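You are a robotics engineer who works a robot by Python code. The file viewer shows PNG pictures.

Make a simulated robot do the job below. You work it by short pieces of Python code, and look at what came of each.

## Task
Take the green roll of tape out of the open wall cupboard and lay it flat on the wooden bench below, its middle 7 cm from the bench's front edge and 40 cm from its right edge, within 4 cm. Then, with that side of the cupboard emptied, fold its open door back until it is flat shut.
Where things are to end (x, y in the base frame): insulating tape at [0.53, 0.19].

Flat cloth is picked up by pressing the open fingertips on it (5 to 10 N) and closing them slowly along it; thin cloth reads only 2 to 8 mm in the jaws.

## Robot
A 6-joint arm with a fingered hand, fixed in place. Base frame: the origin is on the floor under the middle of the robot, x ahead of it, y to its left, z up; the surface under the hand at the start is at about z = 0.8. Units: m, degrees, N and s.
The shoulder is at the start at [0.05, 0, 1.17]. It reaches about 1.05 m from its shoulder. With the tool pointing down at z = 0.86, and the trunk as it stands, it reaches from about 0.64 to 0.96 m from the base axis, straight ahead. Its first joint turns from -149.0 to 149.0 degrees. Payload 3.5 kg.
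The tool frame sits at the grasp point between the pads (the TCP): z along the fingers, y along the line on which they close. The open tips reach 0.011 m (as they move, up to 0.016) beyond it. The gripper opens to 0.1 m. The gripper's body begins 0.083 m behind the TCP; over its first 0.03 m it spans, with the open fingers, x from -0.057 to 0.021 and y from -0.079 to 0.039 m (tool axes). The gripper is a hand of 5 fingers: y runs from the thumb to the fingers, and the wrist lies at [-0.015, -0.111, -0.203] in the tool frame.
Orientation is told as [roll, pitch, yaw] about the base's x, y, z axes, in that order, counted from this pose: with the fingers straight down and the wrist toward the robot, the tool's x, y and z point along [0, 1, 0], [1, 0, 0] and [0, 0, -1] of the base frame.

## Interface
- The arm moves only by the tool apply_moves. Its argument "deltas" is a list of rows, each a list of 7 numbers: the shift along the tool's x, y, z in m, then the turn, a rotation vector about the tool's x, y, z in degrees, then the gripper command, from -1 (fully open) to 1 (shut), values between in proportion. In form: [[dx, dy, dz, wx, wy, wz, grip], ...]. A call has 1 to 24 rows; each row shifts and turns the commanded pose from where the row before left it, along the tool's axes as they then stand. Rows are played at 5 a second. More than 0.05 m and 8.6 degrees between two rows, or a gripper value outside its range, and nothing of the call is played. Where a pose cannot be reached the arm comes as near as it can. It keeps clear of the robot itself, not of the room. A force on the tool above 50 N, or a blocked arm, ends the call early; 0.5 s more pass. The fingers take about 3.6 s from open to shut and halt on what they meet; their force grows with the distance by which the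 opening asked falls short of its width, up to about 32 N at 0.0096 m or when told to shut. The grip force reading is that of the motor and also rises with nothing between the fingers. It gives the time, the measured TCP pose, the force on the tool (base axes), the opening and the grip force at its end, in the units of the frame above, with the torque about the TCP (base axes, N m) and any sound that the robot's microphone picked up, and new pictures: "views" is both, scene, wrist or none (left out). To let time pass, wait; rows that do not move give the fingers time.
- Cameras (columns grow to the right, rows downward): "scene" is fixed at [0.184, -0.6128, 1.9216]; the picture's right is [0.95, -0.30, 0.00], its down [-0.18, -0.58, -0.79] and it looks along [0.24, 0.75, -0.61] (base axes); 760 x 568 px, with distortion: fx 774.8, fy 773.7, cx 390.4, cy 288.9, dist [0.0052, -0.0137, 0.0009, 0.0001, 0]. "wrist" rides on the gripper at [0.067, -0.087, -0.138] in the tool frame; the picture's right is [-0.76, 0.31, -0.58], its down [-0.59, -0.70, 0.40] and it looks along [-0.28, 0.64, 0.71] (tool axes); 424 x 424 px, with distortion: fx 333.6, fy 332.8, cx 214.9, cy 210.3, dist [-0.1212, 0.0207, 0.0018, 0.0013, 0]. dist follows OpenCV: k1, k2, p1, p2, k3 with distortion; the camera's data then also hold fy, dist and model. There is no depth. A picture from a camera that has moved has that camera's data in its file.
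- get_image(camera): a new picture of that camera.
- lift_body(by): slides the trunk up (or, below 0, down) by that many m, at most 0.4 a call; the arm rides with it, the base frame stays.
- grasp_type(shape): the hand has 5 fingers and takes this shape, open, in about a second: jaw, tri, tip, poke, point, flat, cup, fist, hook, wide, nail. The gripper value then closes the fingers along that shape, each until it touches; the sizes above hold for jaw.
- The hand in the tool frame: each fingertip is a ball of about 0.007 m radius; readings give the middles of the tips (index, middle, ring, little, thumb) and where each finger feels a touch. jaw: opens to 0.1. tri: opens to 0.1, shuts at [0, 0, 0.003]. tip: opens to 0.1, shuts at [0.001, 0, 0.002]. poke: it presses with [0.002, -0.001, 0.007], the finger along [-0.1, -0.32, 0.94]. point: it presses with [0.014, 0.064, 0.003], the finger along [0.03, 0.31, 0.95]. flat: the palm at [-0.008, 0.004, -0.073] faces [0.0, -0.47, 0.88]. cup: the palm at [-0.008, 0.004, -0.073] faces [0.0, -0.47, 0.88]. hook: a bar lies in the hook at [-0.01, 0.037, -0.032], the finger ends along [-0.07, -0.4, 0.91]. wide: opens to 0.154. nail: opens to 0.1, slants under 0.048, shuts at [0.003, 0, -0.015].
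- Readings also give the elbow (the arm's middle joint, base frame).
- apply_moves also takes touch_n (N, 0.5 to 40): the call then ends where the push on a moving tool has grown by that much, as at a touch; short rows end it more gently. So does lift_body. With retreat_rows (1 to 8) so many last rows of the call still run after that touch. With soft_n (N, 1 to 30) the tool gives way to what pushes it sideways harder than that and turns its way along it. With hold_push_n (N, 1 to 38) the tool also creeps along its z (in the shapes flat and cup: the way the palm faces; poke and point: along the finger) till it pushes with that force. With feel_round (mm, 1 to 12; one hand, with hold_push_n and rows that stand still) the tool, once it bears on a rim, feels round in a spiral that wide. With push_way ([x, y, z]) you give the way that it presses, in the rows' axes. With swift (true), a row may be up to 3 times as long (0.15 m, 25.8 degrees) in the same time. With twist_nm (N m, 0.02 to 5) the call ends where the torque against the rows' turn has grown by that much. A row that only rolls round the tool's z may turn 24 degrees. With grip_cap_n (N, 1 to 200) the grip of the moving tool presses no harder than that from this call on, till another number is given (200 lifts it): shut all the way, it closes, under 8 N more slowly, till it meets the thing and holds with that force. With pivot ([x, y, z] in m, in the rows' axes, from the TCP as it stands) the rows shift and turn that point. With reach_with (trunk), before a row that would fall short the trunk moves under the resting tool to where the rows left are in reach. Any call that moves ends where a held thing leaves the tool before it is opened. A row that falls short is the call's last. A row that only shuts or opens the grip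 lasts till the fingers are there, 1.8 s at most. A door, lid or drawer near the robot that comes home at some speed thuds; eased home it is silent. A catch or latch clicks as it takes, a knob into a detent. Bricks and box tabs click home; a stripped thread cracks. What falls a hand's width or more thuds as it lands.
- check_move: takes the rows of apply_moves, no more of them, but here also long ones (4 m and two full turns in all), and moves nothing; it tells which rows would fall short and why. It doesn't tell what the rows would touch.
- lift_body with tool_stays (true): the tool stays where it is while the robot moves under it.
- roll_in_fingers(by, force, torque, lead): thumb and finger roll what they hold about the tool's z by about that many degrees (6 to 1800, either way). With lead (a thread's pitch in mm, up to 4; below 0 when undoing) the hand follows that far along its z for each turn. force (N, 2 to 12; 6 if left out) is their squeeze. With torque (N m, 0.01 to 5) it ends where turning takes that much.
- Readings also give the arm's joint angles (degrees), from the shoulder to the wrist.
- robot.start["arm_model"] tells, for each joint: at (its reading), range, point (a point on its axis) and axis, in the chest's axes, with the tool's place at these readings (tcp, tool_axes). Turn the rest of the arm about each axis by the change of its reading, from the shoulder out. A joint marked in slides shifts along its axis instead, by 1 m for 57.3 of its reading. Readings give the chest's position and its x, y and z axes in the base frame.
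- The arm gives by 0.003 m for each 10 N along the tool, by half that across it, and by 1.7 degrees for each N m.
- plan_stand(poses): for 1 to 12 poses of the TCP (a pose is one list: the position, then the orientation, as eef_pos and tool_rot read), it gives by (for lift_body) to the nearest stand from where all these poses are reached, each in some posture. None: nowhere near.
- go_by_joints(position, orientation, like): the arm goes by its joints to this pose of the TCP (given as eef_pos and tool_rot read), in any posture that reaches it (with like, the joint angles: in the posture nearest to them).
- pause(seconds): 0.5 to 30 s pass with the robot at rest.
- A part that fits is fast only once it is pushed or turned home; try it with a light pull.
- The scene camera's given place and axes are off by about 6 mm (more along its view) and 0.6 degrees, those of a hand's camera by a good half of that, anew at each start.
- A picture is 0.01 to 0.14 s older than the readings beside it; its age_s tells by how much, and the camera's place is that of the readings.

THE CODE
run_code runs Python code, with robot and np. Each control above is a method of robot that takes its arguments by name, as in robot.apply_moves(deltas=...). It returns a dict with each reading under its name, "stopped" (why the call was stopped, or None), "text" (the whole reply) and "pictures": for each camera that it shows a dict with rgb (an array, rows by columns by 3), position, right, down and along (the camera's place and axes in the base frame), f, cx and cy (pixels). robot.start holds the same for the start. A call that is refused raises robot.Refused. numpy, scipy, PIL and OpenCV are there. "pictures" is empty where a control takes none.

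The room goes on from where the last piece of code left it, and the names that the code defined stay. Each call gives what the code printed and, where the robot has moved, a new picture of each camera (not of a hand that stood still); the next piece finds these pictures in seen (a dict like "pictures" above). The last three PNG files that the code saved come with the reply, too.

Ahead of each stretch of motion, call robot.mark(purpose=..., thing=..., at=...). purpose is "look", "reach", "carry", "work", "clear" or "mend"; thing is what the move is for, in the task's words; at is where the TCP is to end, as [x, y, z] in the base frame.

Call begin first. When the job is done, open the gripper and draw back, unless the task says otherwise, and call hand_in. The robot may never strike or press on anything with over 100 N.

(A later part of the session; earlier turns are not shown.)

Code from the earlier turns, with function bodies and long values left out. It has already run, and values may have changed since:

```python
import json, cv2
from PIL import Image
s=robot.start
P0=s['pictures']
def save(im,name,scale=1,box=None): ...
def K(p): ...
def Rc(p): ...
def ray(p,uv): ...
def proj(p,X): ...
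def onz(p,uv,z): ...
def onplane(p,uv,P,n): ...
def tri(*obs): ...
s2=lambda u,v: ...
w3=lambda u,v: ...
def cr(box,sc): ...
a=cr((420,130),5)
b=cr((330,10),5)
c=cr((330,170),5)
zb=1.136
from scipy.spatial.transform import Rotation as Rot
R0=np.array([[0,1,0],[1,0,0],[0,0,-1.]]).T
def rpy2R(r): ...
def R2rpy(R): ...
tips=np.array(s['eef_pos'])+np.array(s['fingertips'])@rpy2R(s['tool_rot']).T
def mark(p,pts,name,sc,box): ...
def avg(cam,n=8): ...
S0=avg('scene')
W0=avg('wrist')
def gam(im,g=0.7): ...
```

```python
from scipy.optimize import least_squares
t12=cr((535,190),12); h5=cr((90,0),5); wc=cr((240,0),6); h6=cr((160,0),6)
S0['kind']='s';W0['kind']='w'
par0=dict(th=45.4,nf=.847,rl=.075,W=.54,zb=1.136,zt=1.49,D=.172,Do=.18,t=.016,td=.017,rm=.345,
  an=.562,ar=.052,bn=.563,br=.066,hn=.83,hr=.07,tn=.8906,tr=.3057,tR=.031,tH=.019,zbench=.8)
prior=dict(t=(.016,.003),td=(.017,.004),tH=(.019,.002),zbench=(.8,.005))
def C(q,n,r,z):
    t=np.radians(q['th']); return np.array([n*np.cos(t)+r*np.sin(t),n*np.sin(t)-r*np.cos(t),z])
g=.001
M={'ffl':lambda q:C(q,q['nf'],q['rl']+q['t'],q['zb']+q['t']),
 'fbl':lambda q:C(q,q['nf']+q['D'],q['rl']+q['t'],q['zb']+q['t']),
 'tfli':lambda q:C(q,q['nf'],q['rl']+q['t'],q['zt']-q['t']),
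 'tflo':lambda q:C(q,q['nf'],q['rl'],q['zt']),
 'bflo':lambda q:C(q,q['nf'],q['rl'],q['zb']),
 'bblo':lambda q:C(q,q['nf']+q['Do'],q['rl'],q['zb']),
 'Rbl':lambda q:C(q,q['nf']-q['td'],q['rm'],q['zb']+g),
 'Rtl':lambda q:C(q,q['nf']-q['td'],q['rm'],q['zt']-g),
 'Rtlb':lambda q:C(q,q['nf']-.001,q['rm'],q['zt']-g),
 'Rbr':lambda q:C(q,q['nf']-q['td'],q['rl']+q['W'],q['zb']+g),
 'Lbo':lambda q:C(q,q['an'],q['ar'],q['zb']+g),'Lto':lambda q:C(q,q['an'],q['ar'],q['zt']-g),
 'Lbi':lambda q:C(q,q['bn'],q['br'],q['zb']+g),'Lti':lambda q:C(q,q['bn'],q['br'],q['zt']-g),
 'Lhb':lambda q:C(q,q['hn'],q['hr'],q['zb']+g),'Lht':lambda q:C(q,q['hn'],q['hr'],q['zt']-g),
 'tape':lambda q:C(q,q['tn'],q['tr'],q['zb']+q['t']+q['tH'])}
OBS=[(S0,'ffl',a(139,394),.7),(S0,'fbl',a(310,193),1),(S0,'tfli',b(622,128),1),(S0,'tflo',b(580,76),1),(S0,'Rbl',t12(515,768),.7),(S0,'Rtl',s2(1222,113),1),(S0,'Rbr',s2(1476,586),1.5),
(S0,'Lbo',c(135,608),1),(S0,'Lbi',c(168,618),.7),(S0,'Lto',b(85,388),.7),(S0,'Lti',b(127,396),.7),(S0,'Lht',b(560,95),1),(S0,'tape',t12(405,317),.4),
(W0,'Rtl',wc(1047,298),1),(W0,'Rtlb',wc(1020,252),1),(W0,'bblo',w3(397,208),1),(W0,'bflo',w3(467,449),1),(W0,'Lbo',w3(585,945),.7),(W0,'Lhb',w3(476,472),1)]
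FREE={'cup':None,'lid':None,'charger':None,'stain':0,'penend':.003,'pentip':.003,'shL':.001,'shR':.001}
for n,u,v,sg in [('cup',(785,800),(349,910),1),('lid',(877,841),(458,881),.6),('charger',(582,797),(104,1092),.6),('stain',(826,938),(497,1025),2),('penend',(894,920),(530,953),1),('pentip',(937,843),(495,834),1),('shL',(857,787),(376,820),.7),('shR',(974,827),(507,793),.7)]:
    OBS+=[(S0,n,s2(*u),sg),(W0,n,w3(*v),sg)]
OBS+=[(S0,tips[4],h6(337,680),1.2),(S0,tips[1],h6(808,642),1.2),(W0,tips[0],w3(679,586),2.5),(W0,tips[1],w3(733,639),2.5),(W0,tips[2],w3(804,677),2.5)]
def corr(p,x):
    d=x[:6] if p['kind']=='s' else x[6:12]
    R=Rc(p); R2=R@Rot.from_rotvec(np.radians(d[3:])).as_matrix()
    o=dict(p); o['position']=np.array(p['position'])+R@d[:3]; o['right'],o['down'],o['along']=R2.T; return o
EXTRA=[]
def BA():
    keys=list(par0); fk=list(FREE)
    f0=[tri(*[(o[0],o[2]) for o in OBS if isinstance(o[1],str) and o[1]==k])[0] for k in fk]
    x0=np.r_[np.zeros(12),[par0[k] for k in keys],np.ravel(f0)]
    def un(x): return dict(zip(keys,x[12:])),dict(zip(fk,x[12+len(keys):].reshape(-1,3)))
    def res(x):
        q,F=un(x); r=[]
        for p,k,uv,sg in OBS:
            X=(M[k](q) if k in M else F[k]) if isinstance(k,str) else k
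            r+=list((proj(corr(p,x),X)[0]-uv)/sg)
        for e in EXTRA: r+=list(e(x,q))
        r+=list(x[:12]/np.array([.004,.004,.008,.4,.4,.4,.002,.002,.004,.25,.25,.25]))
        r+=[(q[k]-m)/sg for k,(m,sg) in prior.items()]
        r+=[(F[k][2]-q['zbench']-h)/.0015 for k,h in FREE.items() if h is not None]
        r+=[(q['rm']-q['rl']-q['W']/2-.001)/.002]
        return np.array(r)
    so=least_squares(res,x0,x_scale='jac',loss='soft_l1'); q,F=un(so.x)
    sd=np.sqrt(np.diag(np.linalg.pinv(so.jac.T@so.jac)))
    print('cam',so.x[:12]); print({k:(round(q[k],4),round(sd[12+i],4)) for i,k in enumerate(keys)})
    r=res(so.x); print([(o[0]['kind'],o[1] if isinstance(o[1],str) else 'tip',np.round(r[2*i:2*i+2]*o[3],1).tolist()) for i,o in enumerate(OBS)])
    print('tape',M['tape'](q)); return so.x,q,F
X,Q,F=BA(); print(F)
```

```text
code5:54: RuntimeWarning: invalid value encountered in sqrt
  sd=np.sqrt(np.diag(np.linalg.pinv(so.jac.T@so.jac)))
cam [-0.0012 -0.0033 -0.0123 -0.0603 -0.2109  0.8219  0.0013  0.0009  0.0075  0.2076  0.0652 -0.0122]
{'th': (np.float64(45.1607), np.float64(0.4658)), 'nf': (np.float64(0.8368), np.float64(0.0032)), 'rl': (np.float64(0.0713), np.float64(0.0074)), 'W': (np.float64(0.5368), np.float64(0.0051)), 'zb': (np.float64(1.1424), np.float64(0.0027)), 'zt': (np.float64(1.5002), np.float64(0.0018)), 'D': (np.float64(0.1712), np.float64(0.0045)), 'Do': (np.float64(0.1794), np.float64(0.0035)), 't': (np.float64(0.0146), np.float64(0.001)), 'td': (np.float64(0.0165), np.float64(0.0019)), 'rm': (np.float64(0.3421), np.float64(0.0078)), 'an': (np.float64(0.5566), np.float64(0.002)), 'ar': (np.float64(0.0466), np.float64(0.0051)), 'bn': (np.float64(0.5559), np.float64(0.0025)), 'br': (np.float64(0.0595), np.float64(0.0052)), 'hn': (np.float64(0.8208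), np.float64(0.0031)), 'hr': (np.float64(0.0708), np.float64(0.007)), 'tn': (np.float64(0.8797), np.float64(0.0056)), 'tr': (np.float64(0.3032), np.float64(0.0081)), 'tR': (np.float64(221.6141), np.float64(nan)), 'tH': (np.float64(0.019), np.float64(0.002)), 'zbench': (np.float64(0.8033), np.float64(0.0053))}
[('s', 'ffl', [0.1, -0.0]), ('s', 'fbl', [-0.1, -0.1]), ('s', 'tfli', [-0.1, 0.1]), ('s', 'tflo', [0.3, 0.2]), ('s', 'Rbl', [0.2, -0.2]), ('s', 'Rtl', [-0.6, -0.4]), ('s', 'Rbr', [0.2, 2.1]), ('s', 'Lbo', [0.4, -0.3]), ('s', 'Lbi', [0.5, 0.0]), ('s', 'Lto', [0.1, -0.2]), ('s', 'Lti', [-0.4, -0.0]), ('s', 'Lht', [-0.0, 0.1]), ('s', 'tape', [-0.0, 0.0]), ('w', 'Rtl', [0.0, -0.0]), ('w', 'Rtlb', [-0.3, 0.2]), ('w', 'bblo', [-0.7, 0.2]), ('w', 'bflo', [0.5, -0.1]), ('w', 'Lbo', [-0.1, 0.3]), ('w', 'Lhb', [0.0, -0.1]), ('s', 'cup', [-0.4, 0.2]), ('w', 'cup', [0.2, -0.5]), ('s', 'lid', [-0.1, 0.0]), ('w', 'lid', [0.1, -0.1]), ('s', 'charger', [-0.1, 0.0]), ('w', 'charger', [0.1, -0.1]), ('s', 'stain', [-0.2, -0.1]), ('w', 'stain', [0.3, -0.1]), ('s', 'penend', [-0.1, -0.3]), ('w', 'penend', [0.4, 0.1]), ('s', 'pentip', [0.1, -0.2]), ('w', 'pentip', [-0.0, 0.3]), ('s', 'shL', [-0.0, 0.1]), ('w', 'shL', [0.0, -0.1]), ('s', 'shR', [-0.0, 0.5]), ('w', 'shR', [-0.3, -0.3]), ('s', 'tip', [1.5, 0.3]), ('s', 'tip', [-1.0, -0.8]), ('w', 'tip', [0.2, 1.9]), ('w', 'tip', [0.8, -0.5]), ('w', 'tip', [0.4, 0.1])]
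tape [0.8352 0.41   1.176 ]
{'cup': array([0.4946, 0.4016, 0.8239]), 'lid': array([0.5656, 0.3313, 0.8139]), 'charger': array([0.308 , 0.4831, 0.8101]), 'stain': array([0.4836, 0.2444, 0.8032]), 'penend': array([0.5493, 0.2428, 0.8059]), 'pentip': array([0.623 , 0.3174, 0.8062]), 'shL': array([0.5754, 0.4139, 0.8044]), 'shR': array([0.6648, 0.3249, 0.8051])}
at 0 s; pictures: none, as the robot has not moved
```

```python
prior['tR']=(.031,.003)
AM=s['arm_model']; AT=np.array(AM['at']); PT=np.array(AM['point']); AX=np.array(AM['axis']); RG=np.array(AM['range'])
CH=np.array(s['chest position']); CA=np.array(s['chest axes']).T
def fkc(q):
    R=np.eye(3);p=np.zeros(3);fr=[]
    for i in range(7):
        d=q[i]-AT[i]
        if i==2: pass
        elif AM['slides'][i]: p=p+R@AX[i]*d/57.3
        else:
            Ri=Rot.from_rotvec(AX[i]/np.linalg.norm(AX[i])*np.radians(d)).as_matrix()
            p=p+R@(PT[i]-Ri@PT[i]); R=R@Ri
        fr.append((R,p))
    return R@np.array(AM['tcp'])+p,R@np.array(AM['tool_axes']).T,fr
def fk(q,dz=0):
    p,R,fr=fkc(q); return CA@p+CH+[0,0,dz],CA@R
print(fk(AT)[0],s['eef_pos'])
IDX=[0,1,3,4,5,6]
def ik(p,R,q0,dz=0):
    def f(x):
        q=np.zeros(7);q[IDX]=x;pp,RR=fk(q,dz)
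        return np.r_[pp-p,.2*Rot.from_matrix(RR@R.T).as_rotvec()]
    so=least_squares(f,np.array(q0)[IDX],method='lm');q=np.zeros(7);q[IDX]=so.x;return q
def seg(a,b,r,n=5,r2=None):
    return [np.r_[np.array(a)+(np.array(b)-np.array(a))*t,r+((r2 or r)-r)*t] for t in np.linspace(0,1,n)]
def handS(w=.1):
    h=w/2+.007;Sx=[]
    for x,z,dy in((.006,.001,0),(-.011,.004,0),(-.028,0,0),(-.043,-.019,-.003)):
        Sx+=seg([x,h+dy,z],[x*1.08+.002,.052,z-.04],.007,4,.009)+seg([x*1.08+.002,.052,z-.04],[x*1.15+.004,.022,-.078],.009,4,.011)
    Sx+=seg([0,-h,.003],[.003,-.058,-.03],.007,4,.011)+seg([.003,-.058,-.03],[.003,-.04,-.095],.011,5,.02)
    for x in(-.04,-.018,.004): Sx+=seg([x,.02,-.08],[x*.8,-.05,-.122],.017,5)
    Sx+=seg([-.015,-.066,-.143],[-.015,-.111,-.203],.04,4,.055)
    Sx+=[np.array([.067,-.087,-.138,.03])]
    return np.array(Sx)
HS=handS()
def toC(P,q):
    t=np.radians(q['th']); P=np.atleast_2d(P)
    return np.c_[P[:,0]*np.cos(t)+P[:,1]*np.sin(t),P[:,0]*np.sin(t)-P[:,1]*np.cos(t),P[:,2]]
def sdbox(P,lo,hi):
    lo=np.array(lo);hi=np.array(hi);d=np.abs(P-(lo+hi)/2)-(hi-lo)/2
    return np.linalg.norm(np.maximum(d,0),axis=1)+np.minimum(d.max(1),0)
def hinge(q): return np.array([q['nf']-q['td']-.001,q['rl']])
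def todoor(P,q,ang):
    t=np.radians(ang);d=P[:,:2]-hinge(q)
    return np.c_[d@[-np.sin(t),np.cos(t)],d@[-np.cos(t),-np.sin(t)],P[:,2]]  # along door, outward, z
def dists(Sp,q,ang=95.):
    P=toC(Sp[:,:3],q);r=Sp[:,3];nf,rl,W,zb,zt,t,rm=[q[k] for k in('nf','rl','W','zb','zt','t','rm')]
    D=todoor(P,q,ang)
    o={'floor':sdbox(P,[nf,rl,zb],[nf+.18,rl+W,zb+t]),'top':sdbox(P,[nf,rl,zt-t],[nf+.18,rl+W,zt]),'left':sdbox(P,[nf,rl,zb],[nf+.18,rl+t,zt]),
     'back':nf+q['D']-P[:,0],'Rdoor':sdbox(P,[nf-.018,rm,zb],[nf,rl+W,zt]),'Rhandle':sdbox(P,[nf-.058,rm+.022,zb+.02],[nf-.018,rm+.04,zb+.15]),
     'Ldoor':sdbox(D,[0,-.017,zb],[W/2,0,zt]),'Lhandle':sdbox(D,[W/2-.04,0,zb+.02],[W/2-.022,.04,zb+.15]),
     'bench':sdbox(P,[.435,-.45,.6],[1.02,.65,.803]),'bottle':sdbox(P,[.67,.36,.8],[.78,.56,1.02]),'lamp':sdbox(P,[.78,.11,.8],[.92,.26,.92]),'bath':sdbox(P,[.74,-.2,.8],[.88,.02,.91])}
    return {k:float((v-r).min()) for k,v in o.items()}
def spheres(p,R,qj,dz=0,H=None):
    H=HS if H is None else H
    hs=np.c_[p+H[:,:3]@R.T,H[:,3]]
    sh=CA@PT[1]+CH+[0,0,dz]; w=p+R@[-.015,-.111,-.203]; u=(w-sh)/np.linalg.norm(w-sh)
    arm=np.array(seg(sh,w-u*.11,.075,14)+seg(w-u*.08,w,.058,3))
    return hs,arm
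def fmt(d,lim=.08): return {k:round(v,3) for k,v in d.items() if v<lim}
tp=M['tape'](Q)
for roll in(0,-10,-18):
  for yaw in(5,15,25,35):
    R=rpy2R([roll,-3,yaw]);p=np.r_[tp[:2],1.169]
    for dz in (0,.04):
        qj=ik(p,R,[-28,100,0,18,0,-60,0],dz);hs,arm=spheres(p,R,qj,dz)
        print(roll,yaw,dz,qj.round(1),fmt(dists(hs,Q)) if dz==0 else '',fmt(dists(arm,Q)))
```

```text
[0.3179 0.4999 1.4286] [0.3141, 0.5018, 1.4276]
0 5 0 [-30.  104.3   0.   17.9 -17.  -68.   26.2] {'floor': -0.001, 'top': 0.079, 'left': 0.075, 'back': 0.074, 'Rdoor': 0.003, 'Rhandle': 0.031, 'Ldoor': 0.078} {'top': 0.076, 'Rdoor': 0.056, 'Ldoor': 0.031, 'Lhandle': 0.053}
0 5 0.04 [-30.  101.5   0.   17.4 -17.4 -65.3  27.1]  {'top': 0.076, 'Rdoor': 0.056, 'Ldoor': 0.031, 'Lhandle': 0.054}
0 15 0 [-28.4 104.4   0.   17.6  -9.4 -65.5  14.3] {'floor': 0.002, 'back': 0.069, 'Rdoor': 0.002, 'Rhandle': 0.03} {'Rdoor': 0.043, 'Rhandle': 0.074, 'Ldoor': 0.045, 'Lhandle': 0.067}
0 15 0.04 [-28.4 101.5   0.   17.1  -9.7 -62.6  14.9]  {'Rdoor': 0.043, 'Rhandle': 0.074, 'Ldoor': 0.045, 'Lhandle': 0.068}
0 25 0 [-26.8 104.4   0.   17.6  -1.3 -64.4   2. ] {'floor': 0.004, 'back': 0.066, 'Rdoor': -0.0, 'Rhandle': 0.027} {'Rdoor': 0.031, 'Rhandle': 0.059, 'Ldoor': 0.059}
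0 25 0.04 [-26.8 101.5   0.   17.1  -1.3 -61.6   2.1]  {'Rdoor': 0.031, 'Rhandle': 0.059, 'Ldoor': 0.059}
0 35 0 [-25.3 104.3   0.   17.8   6.9 -64.9 -10.4] {'floor': 0.004, 'back': 0.064, 'Rdoor': -0.005, 'Rhandle': 0.021} {'Rdoor': 0.018, 'Rhandle': 0.044, 'Ldoor': 0.073}
0 35 0.04 [-25.3 101.5   0.   17.3   7.1 -62.1 -10.8]  {'Rdoor': 0.018, 'Rhandle': 0.044, 'Ldoor': 0.073}
-10 5 0 [-32.3 104.    0.   18.7 -26.1 -72.   25.2] {'floor': -0.001, 'top': 0.071, 'left': 0.058, 'back': 0.071, 'Rdoor': 0.019, 'Rhandle': 0.047, 'Ldoor': 0.067} {'top': 0.068, 'left': 0.071, 'Rdoor': 0.076, 'Ldoor': 0.011, 'Lhandle': 0.031}
-10 5 0.04 [-32.3 101.2   0.   18.2 -26.5 -69.5  26.5]  {'top': 0.068, 'left': 0.071, 'Rdoor': 0.076, 'Ldoor': 0.011, 'Lhandle': 0.033}
-10 15 0 [-31.  104.2   0.   18.1 -19.6 -67.9  14.3] {'floor': 0.002, 'top': 0.076, 'left': 0.063, 'back': 0.069, 'Rdoor': 0.02, 'Rhandle': 0.048, 'Ldoor': 0.064} {'top': 0.073, 'Rdoor': 0.064, 'Ldoor': 0.023, 'Lhandle': 0.044}
-10 15 0.04 [-31.  101.4   0.   17.6 -20.  -65.2  15.4]  {'top': 0.073, 'Rdoor': 0.064, 'Ldoor': 0.023, 'Lhandle': 0.045}
-10 25 0 [-29.5 104.3   0.   17.7 -12.  -65.    2.6] {'floor': 0.005, 'left': 0.072, 'back': 0.066, 'Rdoor': 0.017, 'Rhandle': 0.045, 'Ldoor': 0.068} {'top': 0.078, 'Rdoor': 0.052, 'Ldoor': 0.036, 'Lhandle': 0.057}
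-10 25 0.04 [-29.5 101.5   0.   17.2 -12.3 -62.2   3.2]  {'top': 0.078, 'Rdoor': 0.052, 'Ldoor': 0.036, 'Lhandle': 0.059}
-10 35 0 [-27.9 104.4   0.   17.5  -3.7 -63.5  -9.8] {'floor': 0.006, 'back': 0.064, 'Rdoor': 0.015, 'Rhandle': 0.041} {'Rdoor': 0.04, 'Rhandle': 0.069, 'Ldoor': 0.05, 'Lhandle': 0.072}
-10 35 0.04 [-27.9 101.5   0.   17.   -3.8 -60.6  -9.6]  {'Rdoor': 0.04, 'Rhandle': 0.069, 'Ldoor': 0.05, 'Lhandle': 0.073}
-18 5 0 [-34.1 103.4   0.   19.4 -33.1 -75.   24. ] {'floor': -0.001, 'top': 0.071, 'left': 0.046, 'back': 0.068, 'Rdoor': 0.032, 'Rhandle': 0.059, 'Ldoor': 0.045} {'top': 0.068, 'left': 0.046, 'Ldoor': -0.004, 'Lhandle': 0.014}
-18 5 0.04 [-34.1 100.7   0.   18.9 -33.5 -72.7  25.5]  {'top': 0.068, 'left': 0.046, 'Ldoor': -0.004, 'Lhandle': 0.016}
-18 15 0 [-33.  103.7   0.   18.5 -27.4 -69.8  14. ] {'floor': 0.002, 'top': 0.076, 'left': 0.049, 'back': 0.066, 'Rdoor': 0.032, 'Rhandle': 0.061, 'Ldoor': 0.054} {'top': 0.073, 'left': 0.062, 'Ldoor': 0.005, 'Lhandle': 0.025}
-18 15 0.04 [-33.  100.9   0.   18.  -28.  -67.3  15.4]  {'top': 0.073, 'left': 0.062, 'Ldoor': 0.005, 'Lhandle': 0.027}
-18 25 0 [-31.6 103.9   0.   17.8 -20.5 -65.5   3. ] {'floor': 0.005, 'left': 0.056, 'back': 0.065, 'Rdoor': 0.032, 'Rhandle': 0.06, 'Ldoor': 0.054} {'top': 0.078, 'Rdoor': 0.073, 'Ldoor': 0.017, 'Lhandle': 0.039}
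-18 25 0.04 [-31.6 101.1   0.   17.3 -21.  -62.8   4.1]  {'top': 0.078, 'Rdoor': 0.073, 'Ldoor': 0.017, 'Lhandle': 0.04}
-18 35 0 [-30.  104.1   0.   17.3 -12.4 -62.4  -9.1] {'floor': 0.005, 'left': 0.071, 'back': 0.064, 'Rdoor': 0.028, 'Rhandle': 0.056, 'Ldoor': 0.064} {'Rdoor': 0.061, 'Ldoor': 0.031, 'Lhandle': 0.054}
-18 35 0.04 [-30.  101.2   0.   16.8 -12.7 -59.6  -8.4]  {'Rdoor': 0.061, 'Ldoor': 0.031, 'Lhandle': 0.055}
at 0 s; pictures: none, as the robot has not moved
```

```python
from scipy.interpolate import CubicSpline, PchipInterpolator
WR=np.array([-.015,-.111,-.203])
def wp(az,el,sl,rpy,dz=0):
    sh=CA@PT[1]+CH+[0,0,dz];L=.480+sl/57.3;az,el=np.radians([az,el])
    w=sh+L*np.array([np.cos(el)*np.cos(az),np.cos(el)*np.sin(az),np.sin(el)])
    return np.r_[w-rpy2R(rpy)@WR,rpy]
def path(V,n,ease=(.2,.25),pchip=False):
    V=np.array(V,float);wt=np.array([1,1,1,.004,.004,.004])
    t=np.r_[0,np.cumsum(np.linalg.norm(np.diff(V,axis=0)*wt,axis=1))]
    cs=PchipInterpolator(t,V) if pchip else CubicSpline(t,V,bc_type='natural')
    tt=np.linspace(0,t[-1],600);PP=cs(tt);sl=np.r_[0,np.cumsum(np.linalg.norm(np.diff(PP,axis=0)*wt,axis=1))]
    u=(np.arange(n)+.5)/n;v=np.minimum(1,np.minimum(u/ease[0] if ease[0] else 1,(1-u)/ease[1] if ease[1] else 1)+.08)*np.ones(n)
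    return cs(np.interp(np.cumsum(v)/v.sum()*sl[-1],sl,tt))
def rows(cur,PP,grip):
    p=np.array(cur[:3]);R=rpy2R(cur[3:]);out=[];G=np.broadcast_to(grip,len(PP))
    for x,gv in zip(PP,G):
        R2=rpy2R(x[3:]);out.append([float(v) for v in np.r_[R.T@(x[:3]-p),Rot.from_matrix(R.T@R2).as_rotvec(degrees=True),gv]]);p=x[:3];R=R2
    return out
def audit(PP,q0,dz=0,ang=95,lim=.07,H=None):
    qj=np.array(q0);A=np.broadcast_to(ang,len(PP))
    for x,an in zip(PP,A):
        R=rpy2R(x[3:]);qj=ik(x[:3],R,qj,dz);hs,arm=spheres(x[:3],R,qj,dz,H)
        print(x[:3].round(3),x[3:].round(0),qj[IDX].round(1),fmt(dists(hs,Q,an),lim),fmt(dists(arm,Q,an),lim))
def pose(r): return np.r_[r['eef_pos'],r['tool_rot']]
def mx(D): D=np.array(D);return np.linalg.norm(D[:,:3],axis=1).max(),np.linalg.norm(D[:,3:6],axis=1).max()
last=s
GR=[-15,0,35]
pre=np.r_[tp[0]-.105*np.cos(np.radians(27)),tp[1]-.105*np.sin(np.radians(27)),1.25,GR]
V=[pose(s),wp(66,45,4.5,[-1,-1,0]),wp(52,46,1.2,[-3,-2,1]),wp(37,41.5,1.2,[-8,-2,10]),wp(29.5,32,4.5,[-13,-1,26]),pre]
PP=path(V,24);audit(PP,AT)
D1=rows(pose(s),PP,np.linspace(-1,-.8,24));print(mx(D1))
print(robot.check_move(deltas=D1)['text'])
def wcam(x):
    R=rpy2R(x[3:]);R00=rpy2R(s['tool_rot']);T=R@R00.T;o=dict(W0)
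    o['position']=x[:3]+T@(W0['position']-np.array(s['eef_pos']))
    for k in('right','down','along'):o[k]=T@W0[k]
    return o
print(proj(wcam(pre),[tp,M['Rbl'](Q),M['ffl'](Q),M['fbl'](Q)]))
```

```text
[0.314 0.496 1.424] [-0.  0.  0.] [ -72.4  132.2   11.5  -38.8 -113.8   50.4] {} {}
[0.314 0.483 1.418] [-0. -0.  0.] [ -72.   132.5   10.7  -38.8 -113.8   49.9] {} {}
[0.314 0.464 1.407] [-0. -0.  0.] [ -71.4  132.9    9.5  -38.8 -113.8   49. ] {} {}
[0.314 0.438 1.394] [-0. -0.  0.] [ -70.4  133.4    8.   -38.8 -113.7   47.7] {'Ldoor': 0.059} {}
[0.318 0.405 1.378] [-1. -1.  0.] [ -68.6  134.2    6.2  -38.6 -113.5   45.8] {'Ldoor': 0.045} {}
[0.326 0.373 1.364] [-1. -1. -0.] [ -66.   135.     4.5  -38.1 -112.9   43.5] {'Ldoor': 0.033} {}
[0.339 0.341 1.352] [-1. -1. -0.] [ -62.4  135.7    3.1  -37.1 -111.9   40.6] {'Ldoor': 0.022} {}
[0.357 0.311 1.342] [-2. -2. -0.] [ -58.   136.1    2.   -35.5 -110.4   37. ] {'Ldoor': 0.026} {}
[0.379 0.285 1.332] [-3. -2.  1.] [ -52.8  136.1    1.3  -33.2 -108.2   32.5] {'Ldoor': 0.04} {}
[0.405 0.262 1.323] [-4. -2.  3.] [ -47.3  135.3    0.9  -30.2 -105.3   27.3] {'Ldoor': 0.055} {}
[0.433 0.245 1.314] [-6. -2.  5.] [ -42.2  134.     0.8  -26.9 -101.9   21.6] {'Ldoor': 0.068} {}
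[0.463 0.235 1.305] [-8. -2.  9.] [-37.8 132.    1.1 -23.5 -98.2  15.7] {'Ldoor': 0.054} {}
[0.492 0.232 1.295] [-9. -2. 13.] [-34.4 129.6   1.6 -20.3 -94.3  10. ] {'Ldoor': 0.04} {}
[0.521 0.235 1.285] [-11.  -2.  18.] [-32.  127.    2.3 -17.3 -90.5   4.8] {'Ldoor': 0.027} {'Ldoor': 0.069}
[0.55  0.243 1.275] [-12.  -1.  22.] [-30.4 124.5   3.3 -14.7 -87.1   0.1] {'Ldoor': 0.018} {'Ldoor': 0.061}
[0.579 0.256 1.267] [-13.  -1.  26.] [-29.5 122.    4.5 -12.6 -84.   -3.8] {'Ldoor': 0.017} {'Ldoor': 0.057}
[0.609 0.272 1.261] [-14.  -1.  29.] [-29.  119.8   5.9 -11.1 -81.4  -6.7] {'Ldoor': 0.025} {'Ldoor': 0.057}
[0.639 0.29  1.256] [-14.  -1.  31.] [-28.9 117.8   7.5 -10.1 -79.3  -8.6] {'Ldoor': 0.032} {'Ldoor': 0.055}
[0.669 0.31  1.254] [-15.  -0.  33.] [-29.  116.1   9.3  -9.5 -77.5  -9.8] {'Rhandle': 0.067, 'Ldoor': 0.038} {'Ldoor': 0.043}
[0.693 0.327 1.252] [-15.  -0.  34.] [-29.2 114.9  10.8  -9.3 -76.3 -10.3] {'Rdoor': 0.056, 'Rhandle': 0.051, 'Ldoor': 0.041} {'Ldoor': 0.038}
[0.713 0.341 1.251] [-15.  -0.  34.] [-29.4 114.   12.   -9.1 -75.4 -10.6] {'Rdoor': 0.035, 'Rhandle': 0.046, 'Ldoor': 0.044} {'Ldoor': 0.038}
[0.727 0.352 1.25 ] [-15.  -0.  35.] [-29.5 113.4  12.9  -9.  -74.8 -10.8] {'Rdoor': 0.023, 'Rhandle': 0.044, 'Ldoor': 0.045} {'Ldoor': 0.035}
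[0.737 0.359 1.25 ] [-15.  -0.  35.] [-29.6 113.   13.5  -9.  -74.5 -10.9] {'Rdoor': 0.02, 'Rhandle': 0.042, 'Ldoor': 0.046} {'Ldoor': 0.035}
[0.742 0.362 1.25 ] [-15.  -0.  35.] [-29.6 112.8  13.8  -8.9 -74.3 -11. ] {'Rdoor': 0.019, 'Rhandle': 0.042, 'Ldoor': 0.047} {'Ldoor': 0.036}
(np.float64(0.03638883850008303), np.float64(4.684852407267229))
every row is in reach
fingertips at the last pose, as now bent (base frame): [[0.786, 0.398, 1.25], [0.798, 0.385, 1.25], [0.807, 0.372, 1.258], [0.808, 0.362, 1.283], [0.697, 0.328, 1.248]]
[[ 192.9897  196.6614]
 [ 180.7336  281.3892]
 [-106.6231   49.6555]
 [  46.6446  -55.0279]]
at 0 s; pictures: scene, wrist
```

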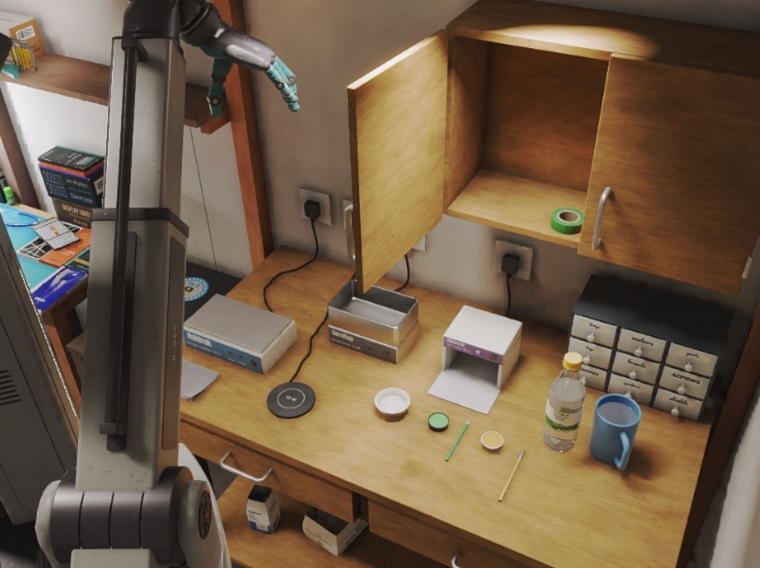

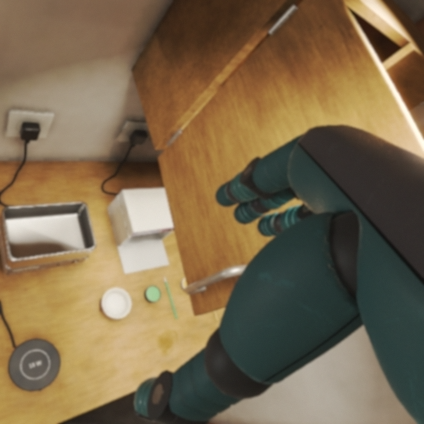

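```python
pre=np.r_[.715,.338,1.255,GR]
V=[pose(s),wp(68.5,45,4,[-1,0,-4]),wp(54,46.3,.8,[-2,-1,-5]),wp(36,43,.8,[-6,-1,5]),wp(26,34,3,[-11,-1,22]),wp(27,27,8,[-14,0,32]),pre]
PP=path(V,24,(.17,.22));audit(PP,AT)
D1=rows(pose(s),PP,np.linspace(-1,-.8,24));print(mx(D1))
print(robot.check_move(deltas=D1)['text'])
print(proj(wcam(pre),[tp,M['Rbl'](Q),M['ffl'](Q),M['fbl'](Q)]))
for yaw in(-70,-55,-40,-25,70,85,100):
    R=rpy2R([-15,0,yaw]);p=np.array([.53,.19,.815]);qj=ik(p,R,[-28,70,0,1,0,-60,0]);hs,arm=spheres(p,R,qj)
    print(yaw,qj.round(1),fmt(dists(hs,Q)),fmt(dists(arm,Q)))
```

```text
[0.313 0.496 1.424] [-0.  0. -0.] [ -72.5  132.2   11.5  -38.9 -114.    50.6] {} {}
[0.309 0.482 1.416] [-0.  0. -1.] [ -72.5  132.4   10.6  -39.1 -114.4   50.5] {} {}
[0.304 0.46  1.404] [-0.  0. -1.] [ -72.3  132.9    9.3  -39.5 -115.1   50.4] {} {}
[0.3   0.431 1.387] [-1.  0. -2.] [ -71.8  133.5    7.5  -39.9 -115.9   50. ] {'Ldoor': 0.069} {}
[0.299 0.398 1.37 ] [-1.  0. -3.] [ -70.7  134.2    5.7  -40.2 -116.5   49.2] {'Ldoor': 0.063} {}
[0.305 0.366 1.356] [-1. -0. -4.] [ -68.5  135.     4.   -40.2 -116.5   47.7] {'Ldoor': 0.055} {}
[0.318 0.334 1.344] [-1. -0. -5.] [ -65.   135.7    2.6  -39.7 -115.8   45.5] {'Ldoor': 0.045} {}
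[0.338 0.305 1.334] [-1. -1. -6.] [ -60.4  136.2    1.6  -38.4 -114.2   42.4] {'Ldoor': 0.047} {}
[0.362 0.278 1.327] [-2. -1. -5.] [ -54.9  136.3    0.9  -36.1 -112.    38.3] {'Ldoor': 0.055} {}
[0.389 0.255 1.321] [-3. -1. -4.] [ -49.   136.     0.5  -32.9 -109.1   33.1] {'Ldoor': 0.069} {}
[0.417 0.236 1.315] [-4. -1. -1.] [ -43.2  135.2    0.5  -29.  -105.7   27.1] {} {}
[0.445 0.221 1.309] [-5. -1.  3.] [ -38.   133.8    0.7  -25.  -102.1   20.8] {'Ldoor': 0.064} {}
[0.474 0.211 1.3  ] [-7. -1.  8.] [-33.6 131.9   1.  -21.  -98.1  14.4] {'Ldoor': 0.057} {}
[0.502 0.206 1.29 ] [-8. -1. 12.] [-30.1 129.5   1.4 -17.4 -94.    8.3] {'Ldoor': 0.052} {}
[0.531 0.207 1.279] [-10.  -1.  17.] [-27.6 126.9   2.  -14.1 -90.    2.6] {'Ldoor': 0.05} {}
[0.56  0.214 1.269] [-11.  -1.  22.] [-26.1 124.3   2.9 -11.5 -86.4  -2.3] {'Ldoor': 0.049} {}
[0.588 0.228 1.26 ] [-12.  -1.  25.] [-25.6 121.7   4.1  -9.7 -83.5  -6.1] {'Ldoor': 0.048} {}
[0.616 0.247 1.255] [-13.  -0.  29.] [-25.9 119.6   5.6  -8.7 -81.2  -8.7] {'Ldoor': 0.05} {}
[0.643 0.269 1.251] [-14.  -0.  31.] [-26.6 117.7   7.2  -8.3 -79.4 -10.4] {'Ldoor': 0.052} {}
[0.667 0.292 1.251] [-14.   0.  33.] [-27.4 116.4   8.8  -8.2 -78.  -11.3] {'Rhandle': 0.068, 'Ldoor': 0.051} {'Ldoor': 0.057}
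[0.687 0.31  1.252] [-15.   0.  34.] [-28.  115.5  10.1  -8.2 -77.  -11.6] {'Rdoor': 0.067, 'Rhandle': 0.05, 'Ldoor': 0.05} {'Ldoor': 0.049}
[0.701 0.324 1.253] [-15.   0.  34.] [-28.5 114.9  11.1  -8.3 -76.3 -11.8] {'Rdoor': 0.049, 'Rhandle': 0.043, 'Ldoor': 0.049} {'Ldoor': 0.045}
[0.71  0.334 1.254] [-15.   0.  35.] [-28.8 114.5  11.8  -8.4 -75.9 -11.9] {'Rdoor': 0.038, 'Rhandle': 0.043, 'Ldoor': 0.049} {'Ldoor': 0.043}
[0.715 0.338 1.255] [-15.  -0.  35.] [-28.9 114.3  12.1  -8.4 -75.7 -11.9] {'Rdoor': 0.033, 'Rhandle': 0.043, 'Ldoor': 0.048} {'Ldoor': 0.041}
(np.float64(0.03647825833664062), np.float64(4.951781883381943))
would fall short: row 5 (row 5: joint 5 at its end (1 is at the shoulder); short by 0.024 m and 1.0 degrees; another posture of the arm reaches the last pose; with reach_with the robot looks for a place from which the rows are in reach)
fingertips at the last pose, as now bent (base frame): [[0.759, 0.373, 1.255], [0.771, 0.36, 1.255], [0.78, 0.348, 1.264], [0.782, 0.338, 1.288], [0.671, 0.303, 1.253]]
[[199.422  169.2886]
 [187.7096 248.7476]
 [-62.5088  24.9085]
 [ 65.6085 -61.606 ]]
-70 [-32.7  74.7   0.    6.2 -33.  -96.8 100.3] {'bench': 0.002} {'Ldoor': 0.062}
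-55 [-34.1  73.9   0.    4.7 -37.2 -88.6  89.9] {'bench': 0.002} {'Ldoor': 0.067}
-40 [-34.7  73.    0.    3.  -40.3 -79.3  79.7] {'bench': 0.002} {}
-25 [-34.4  72.    0.    1.3 -41.9 -68.9  69. ] {'bench': 0.002} {}
70 [-13.6  69.6   0.   -2.   35.3 -42.1 -82.3] {'bench': 0.002} {}
85 [-10.7  70.5   0.   -0.8  40.8 -53.2 -99.4] {'bench': 0.002} {}
100 [  -9.    71.6    0.     0.7   42.1  -64.5 -112.4] {'bench': 0.002} {}
at 0 s; pictures: scene, wrist
```

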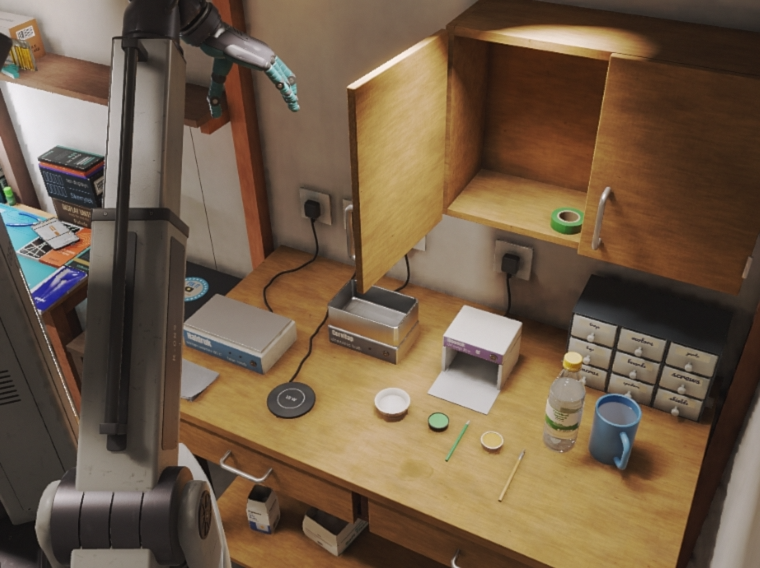

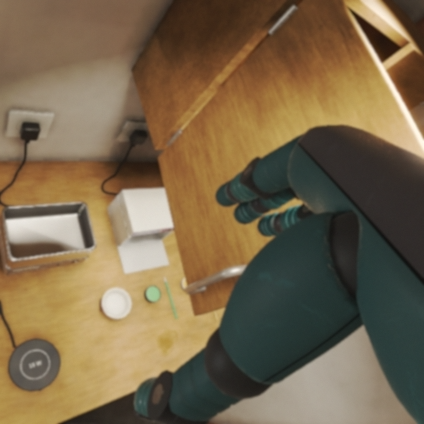

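```python
V=[pose(s),wp(68.5,45,3.6,[2.5,-2,-4]),wp(54,46.3,.8,[0,-2,-6]),wp(36,43,.8,[-5.5,-1.5,5]),wp(26,34,3,[-11,-1,22]),wp(27,27,8,[-14,0,32]),pre]
PP=path(V,24,(.17,.22));audit(PP[:14],AT)
D1=rows(pose(s),PP,np.linspace(-1,-.8,24));print(mx(D1))
print(robot.check_move(deltas=D1)['text'])
```

```text
[0.313 0.496 1.424] [ 0. -0. -0.] [ -72.5  132.2   11.4  -38.9 -113.8   50.7] {} {}
[0.31  0.482 1.415] [ 1. -0. -1.] [ -72.4  132.5   10.4  -39.1 -113.6   50.9] {} {}
[0.307 0.461 1.402] [ 1. -1. -1.] [ -72.2  132.9    8.9  -39.3 -113.5   51.2] {} {}
[0.304 0.432 1.385] [ 2. -1. -2.] [ -71.7  133.6    7.   -39.7 -113.3   51.3] {'Ldoor': 0.066} {}
[0.305 0.4   1.368] [ 2. -2. -3.] [ -70.4  134.3    5.   -39.9 -113.2   50.9] {'Ldoor': 0.057} {}
[0.312 0.368 1.354] [ 2. -2. -4.] [ -68.   135.1    3.4  -39.8 -113.    49.7] {'Ldoor': 0.048} {}
[0.327 0.337 1.343] [ 2. -2. -6.] [ -64.4  135.8    2.1  -39.2 -112.7   47.5] {'Ldoor': 0.037} {}
[0.346 0.307 1.335] [ 1. -2. -6.] [ -59.8  136.2    1.3  -37.9 -111.9   44.3] {'Ldoor': 0.042} {}
[0.369 0.281 1.329] [ 0. -2. -6.] [ -54.3  136.3    0.8  -35.6 -110.3   39.9] {'Ldoor': 0.054} {}
[0.394 0.257 1.323] [-1. -2. -4.] [ -48.5  136.     0.6  -32.5 -107.8   34.2] {'Ldoor': 0.068} {}
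[0.421 0.238 1.317] [-3. -2. -1.] [ -42.9  135.1    0.5  -28.7 -104.8   27.8] {} {}
[0.448 0.223 1.31 ] [-5. -2.  3.] [ -37.8  133.7    0.7  -24.7 -101.3   21.1] {'Ldoor': 0.063} {}
[0.476 0.213 1.301] [-6. -1.  8.] [-33.5 131.8   1.  -20.7 -97.5  14.5] {'Ldoor': 0.056} {}
[0.504 0.207 1.29 ] [-8. -1. 13.] [-30.  129.5   1.4 -17.1 -93.6   8.2] {'Ldoor': 0.052} {}
(np.float64(0.036111195377717266), np.float64(4.982198355293684))
every row is in reach
fingertips at the last pose, as now bent (base frame): [[0.76, 0.373, 1.255], [0.771, 0.36, 1.255], [0.78, 0.347, 1.263], [0.782, 0.338, 1.288], [0.671, 0.303, 1.253]]
at 0 s; pictures: scene, wrist
```

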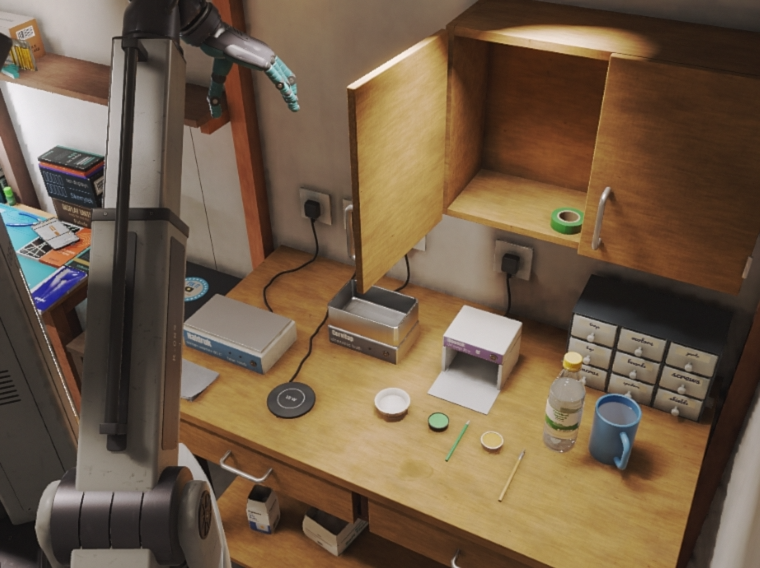

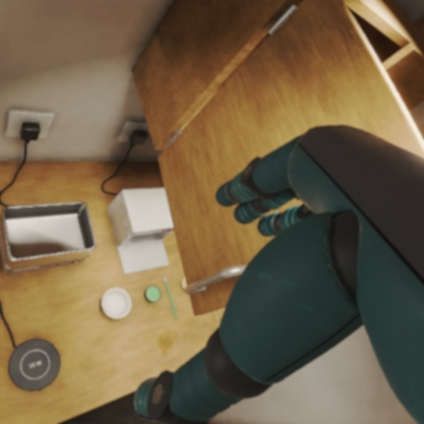

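```python
robot.mark(purpose='reach',thing='green roll of tape',at=[.835,.410,1.169])
r=robot.grasp_type(shape='tri')
last=robot.apply_moves(deltas=D1,views='both');print(last['text'])
L1=last
S1=avg('scene');W1=avg('wrist');S1['kind']='s';W1['kind']='w'
def tipsof(r): return np.array(r['eef_pos'])+np.array(r['fingertips'])@rpy2R(r['tool_rot']).T
mark(corr(W1,X),[M[k](Q) for k in('tape','Rbl','ffl','fbl')],'a.png',3,(0,0,424,424))
mark(corr(S1,X),tipsof(last),'b.png',5,(400,40,640,280))
```

```text
time_s: 6.8
eef_pos: [0.7171, 0.3373, 1.257]
tool_rot: [-15.1, 0.0, 35.0]
wrist_force: [-0.7, -0.3, 0.3]
ft_torque: [0.02, -0.02, 0.01]
width: 0.0821
grip_force: 0.1
shape: tri
fingertips: [[0.0082, 0.0514, 0.0009], [-0.0084, 0.0517, 0.0042], [-0.0232, -0.0171, -0.0411], [-0.0342, -0.0165, -0.0485], [0.0002, -0.0538, 0.0024]]
joint angles: [-28.6, 114.4, 0.0, 12.2, -8.1, -75.6, -12.3]
elbow: [0.5221, 0.2585, 1.4211]
joints allow a turn about the tool's z of: [100.0, -40.0]
trunk travel left (down, up): [-0.665, 0.045]
chest position: [-0.0003, 0.0005, 1.1695]
chest axes: [[1.0, 0.0, 0.0006], [0.0, 1.0, -0.0014], [-0.0006, 0.0014, 1.0]]
at 9 s; pictures: scene, wrist, a.png, b.png
```

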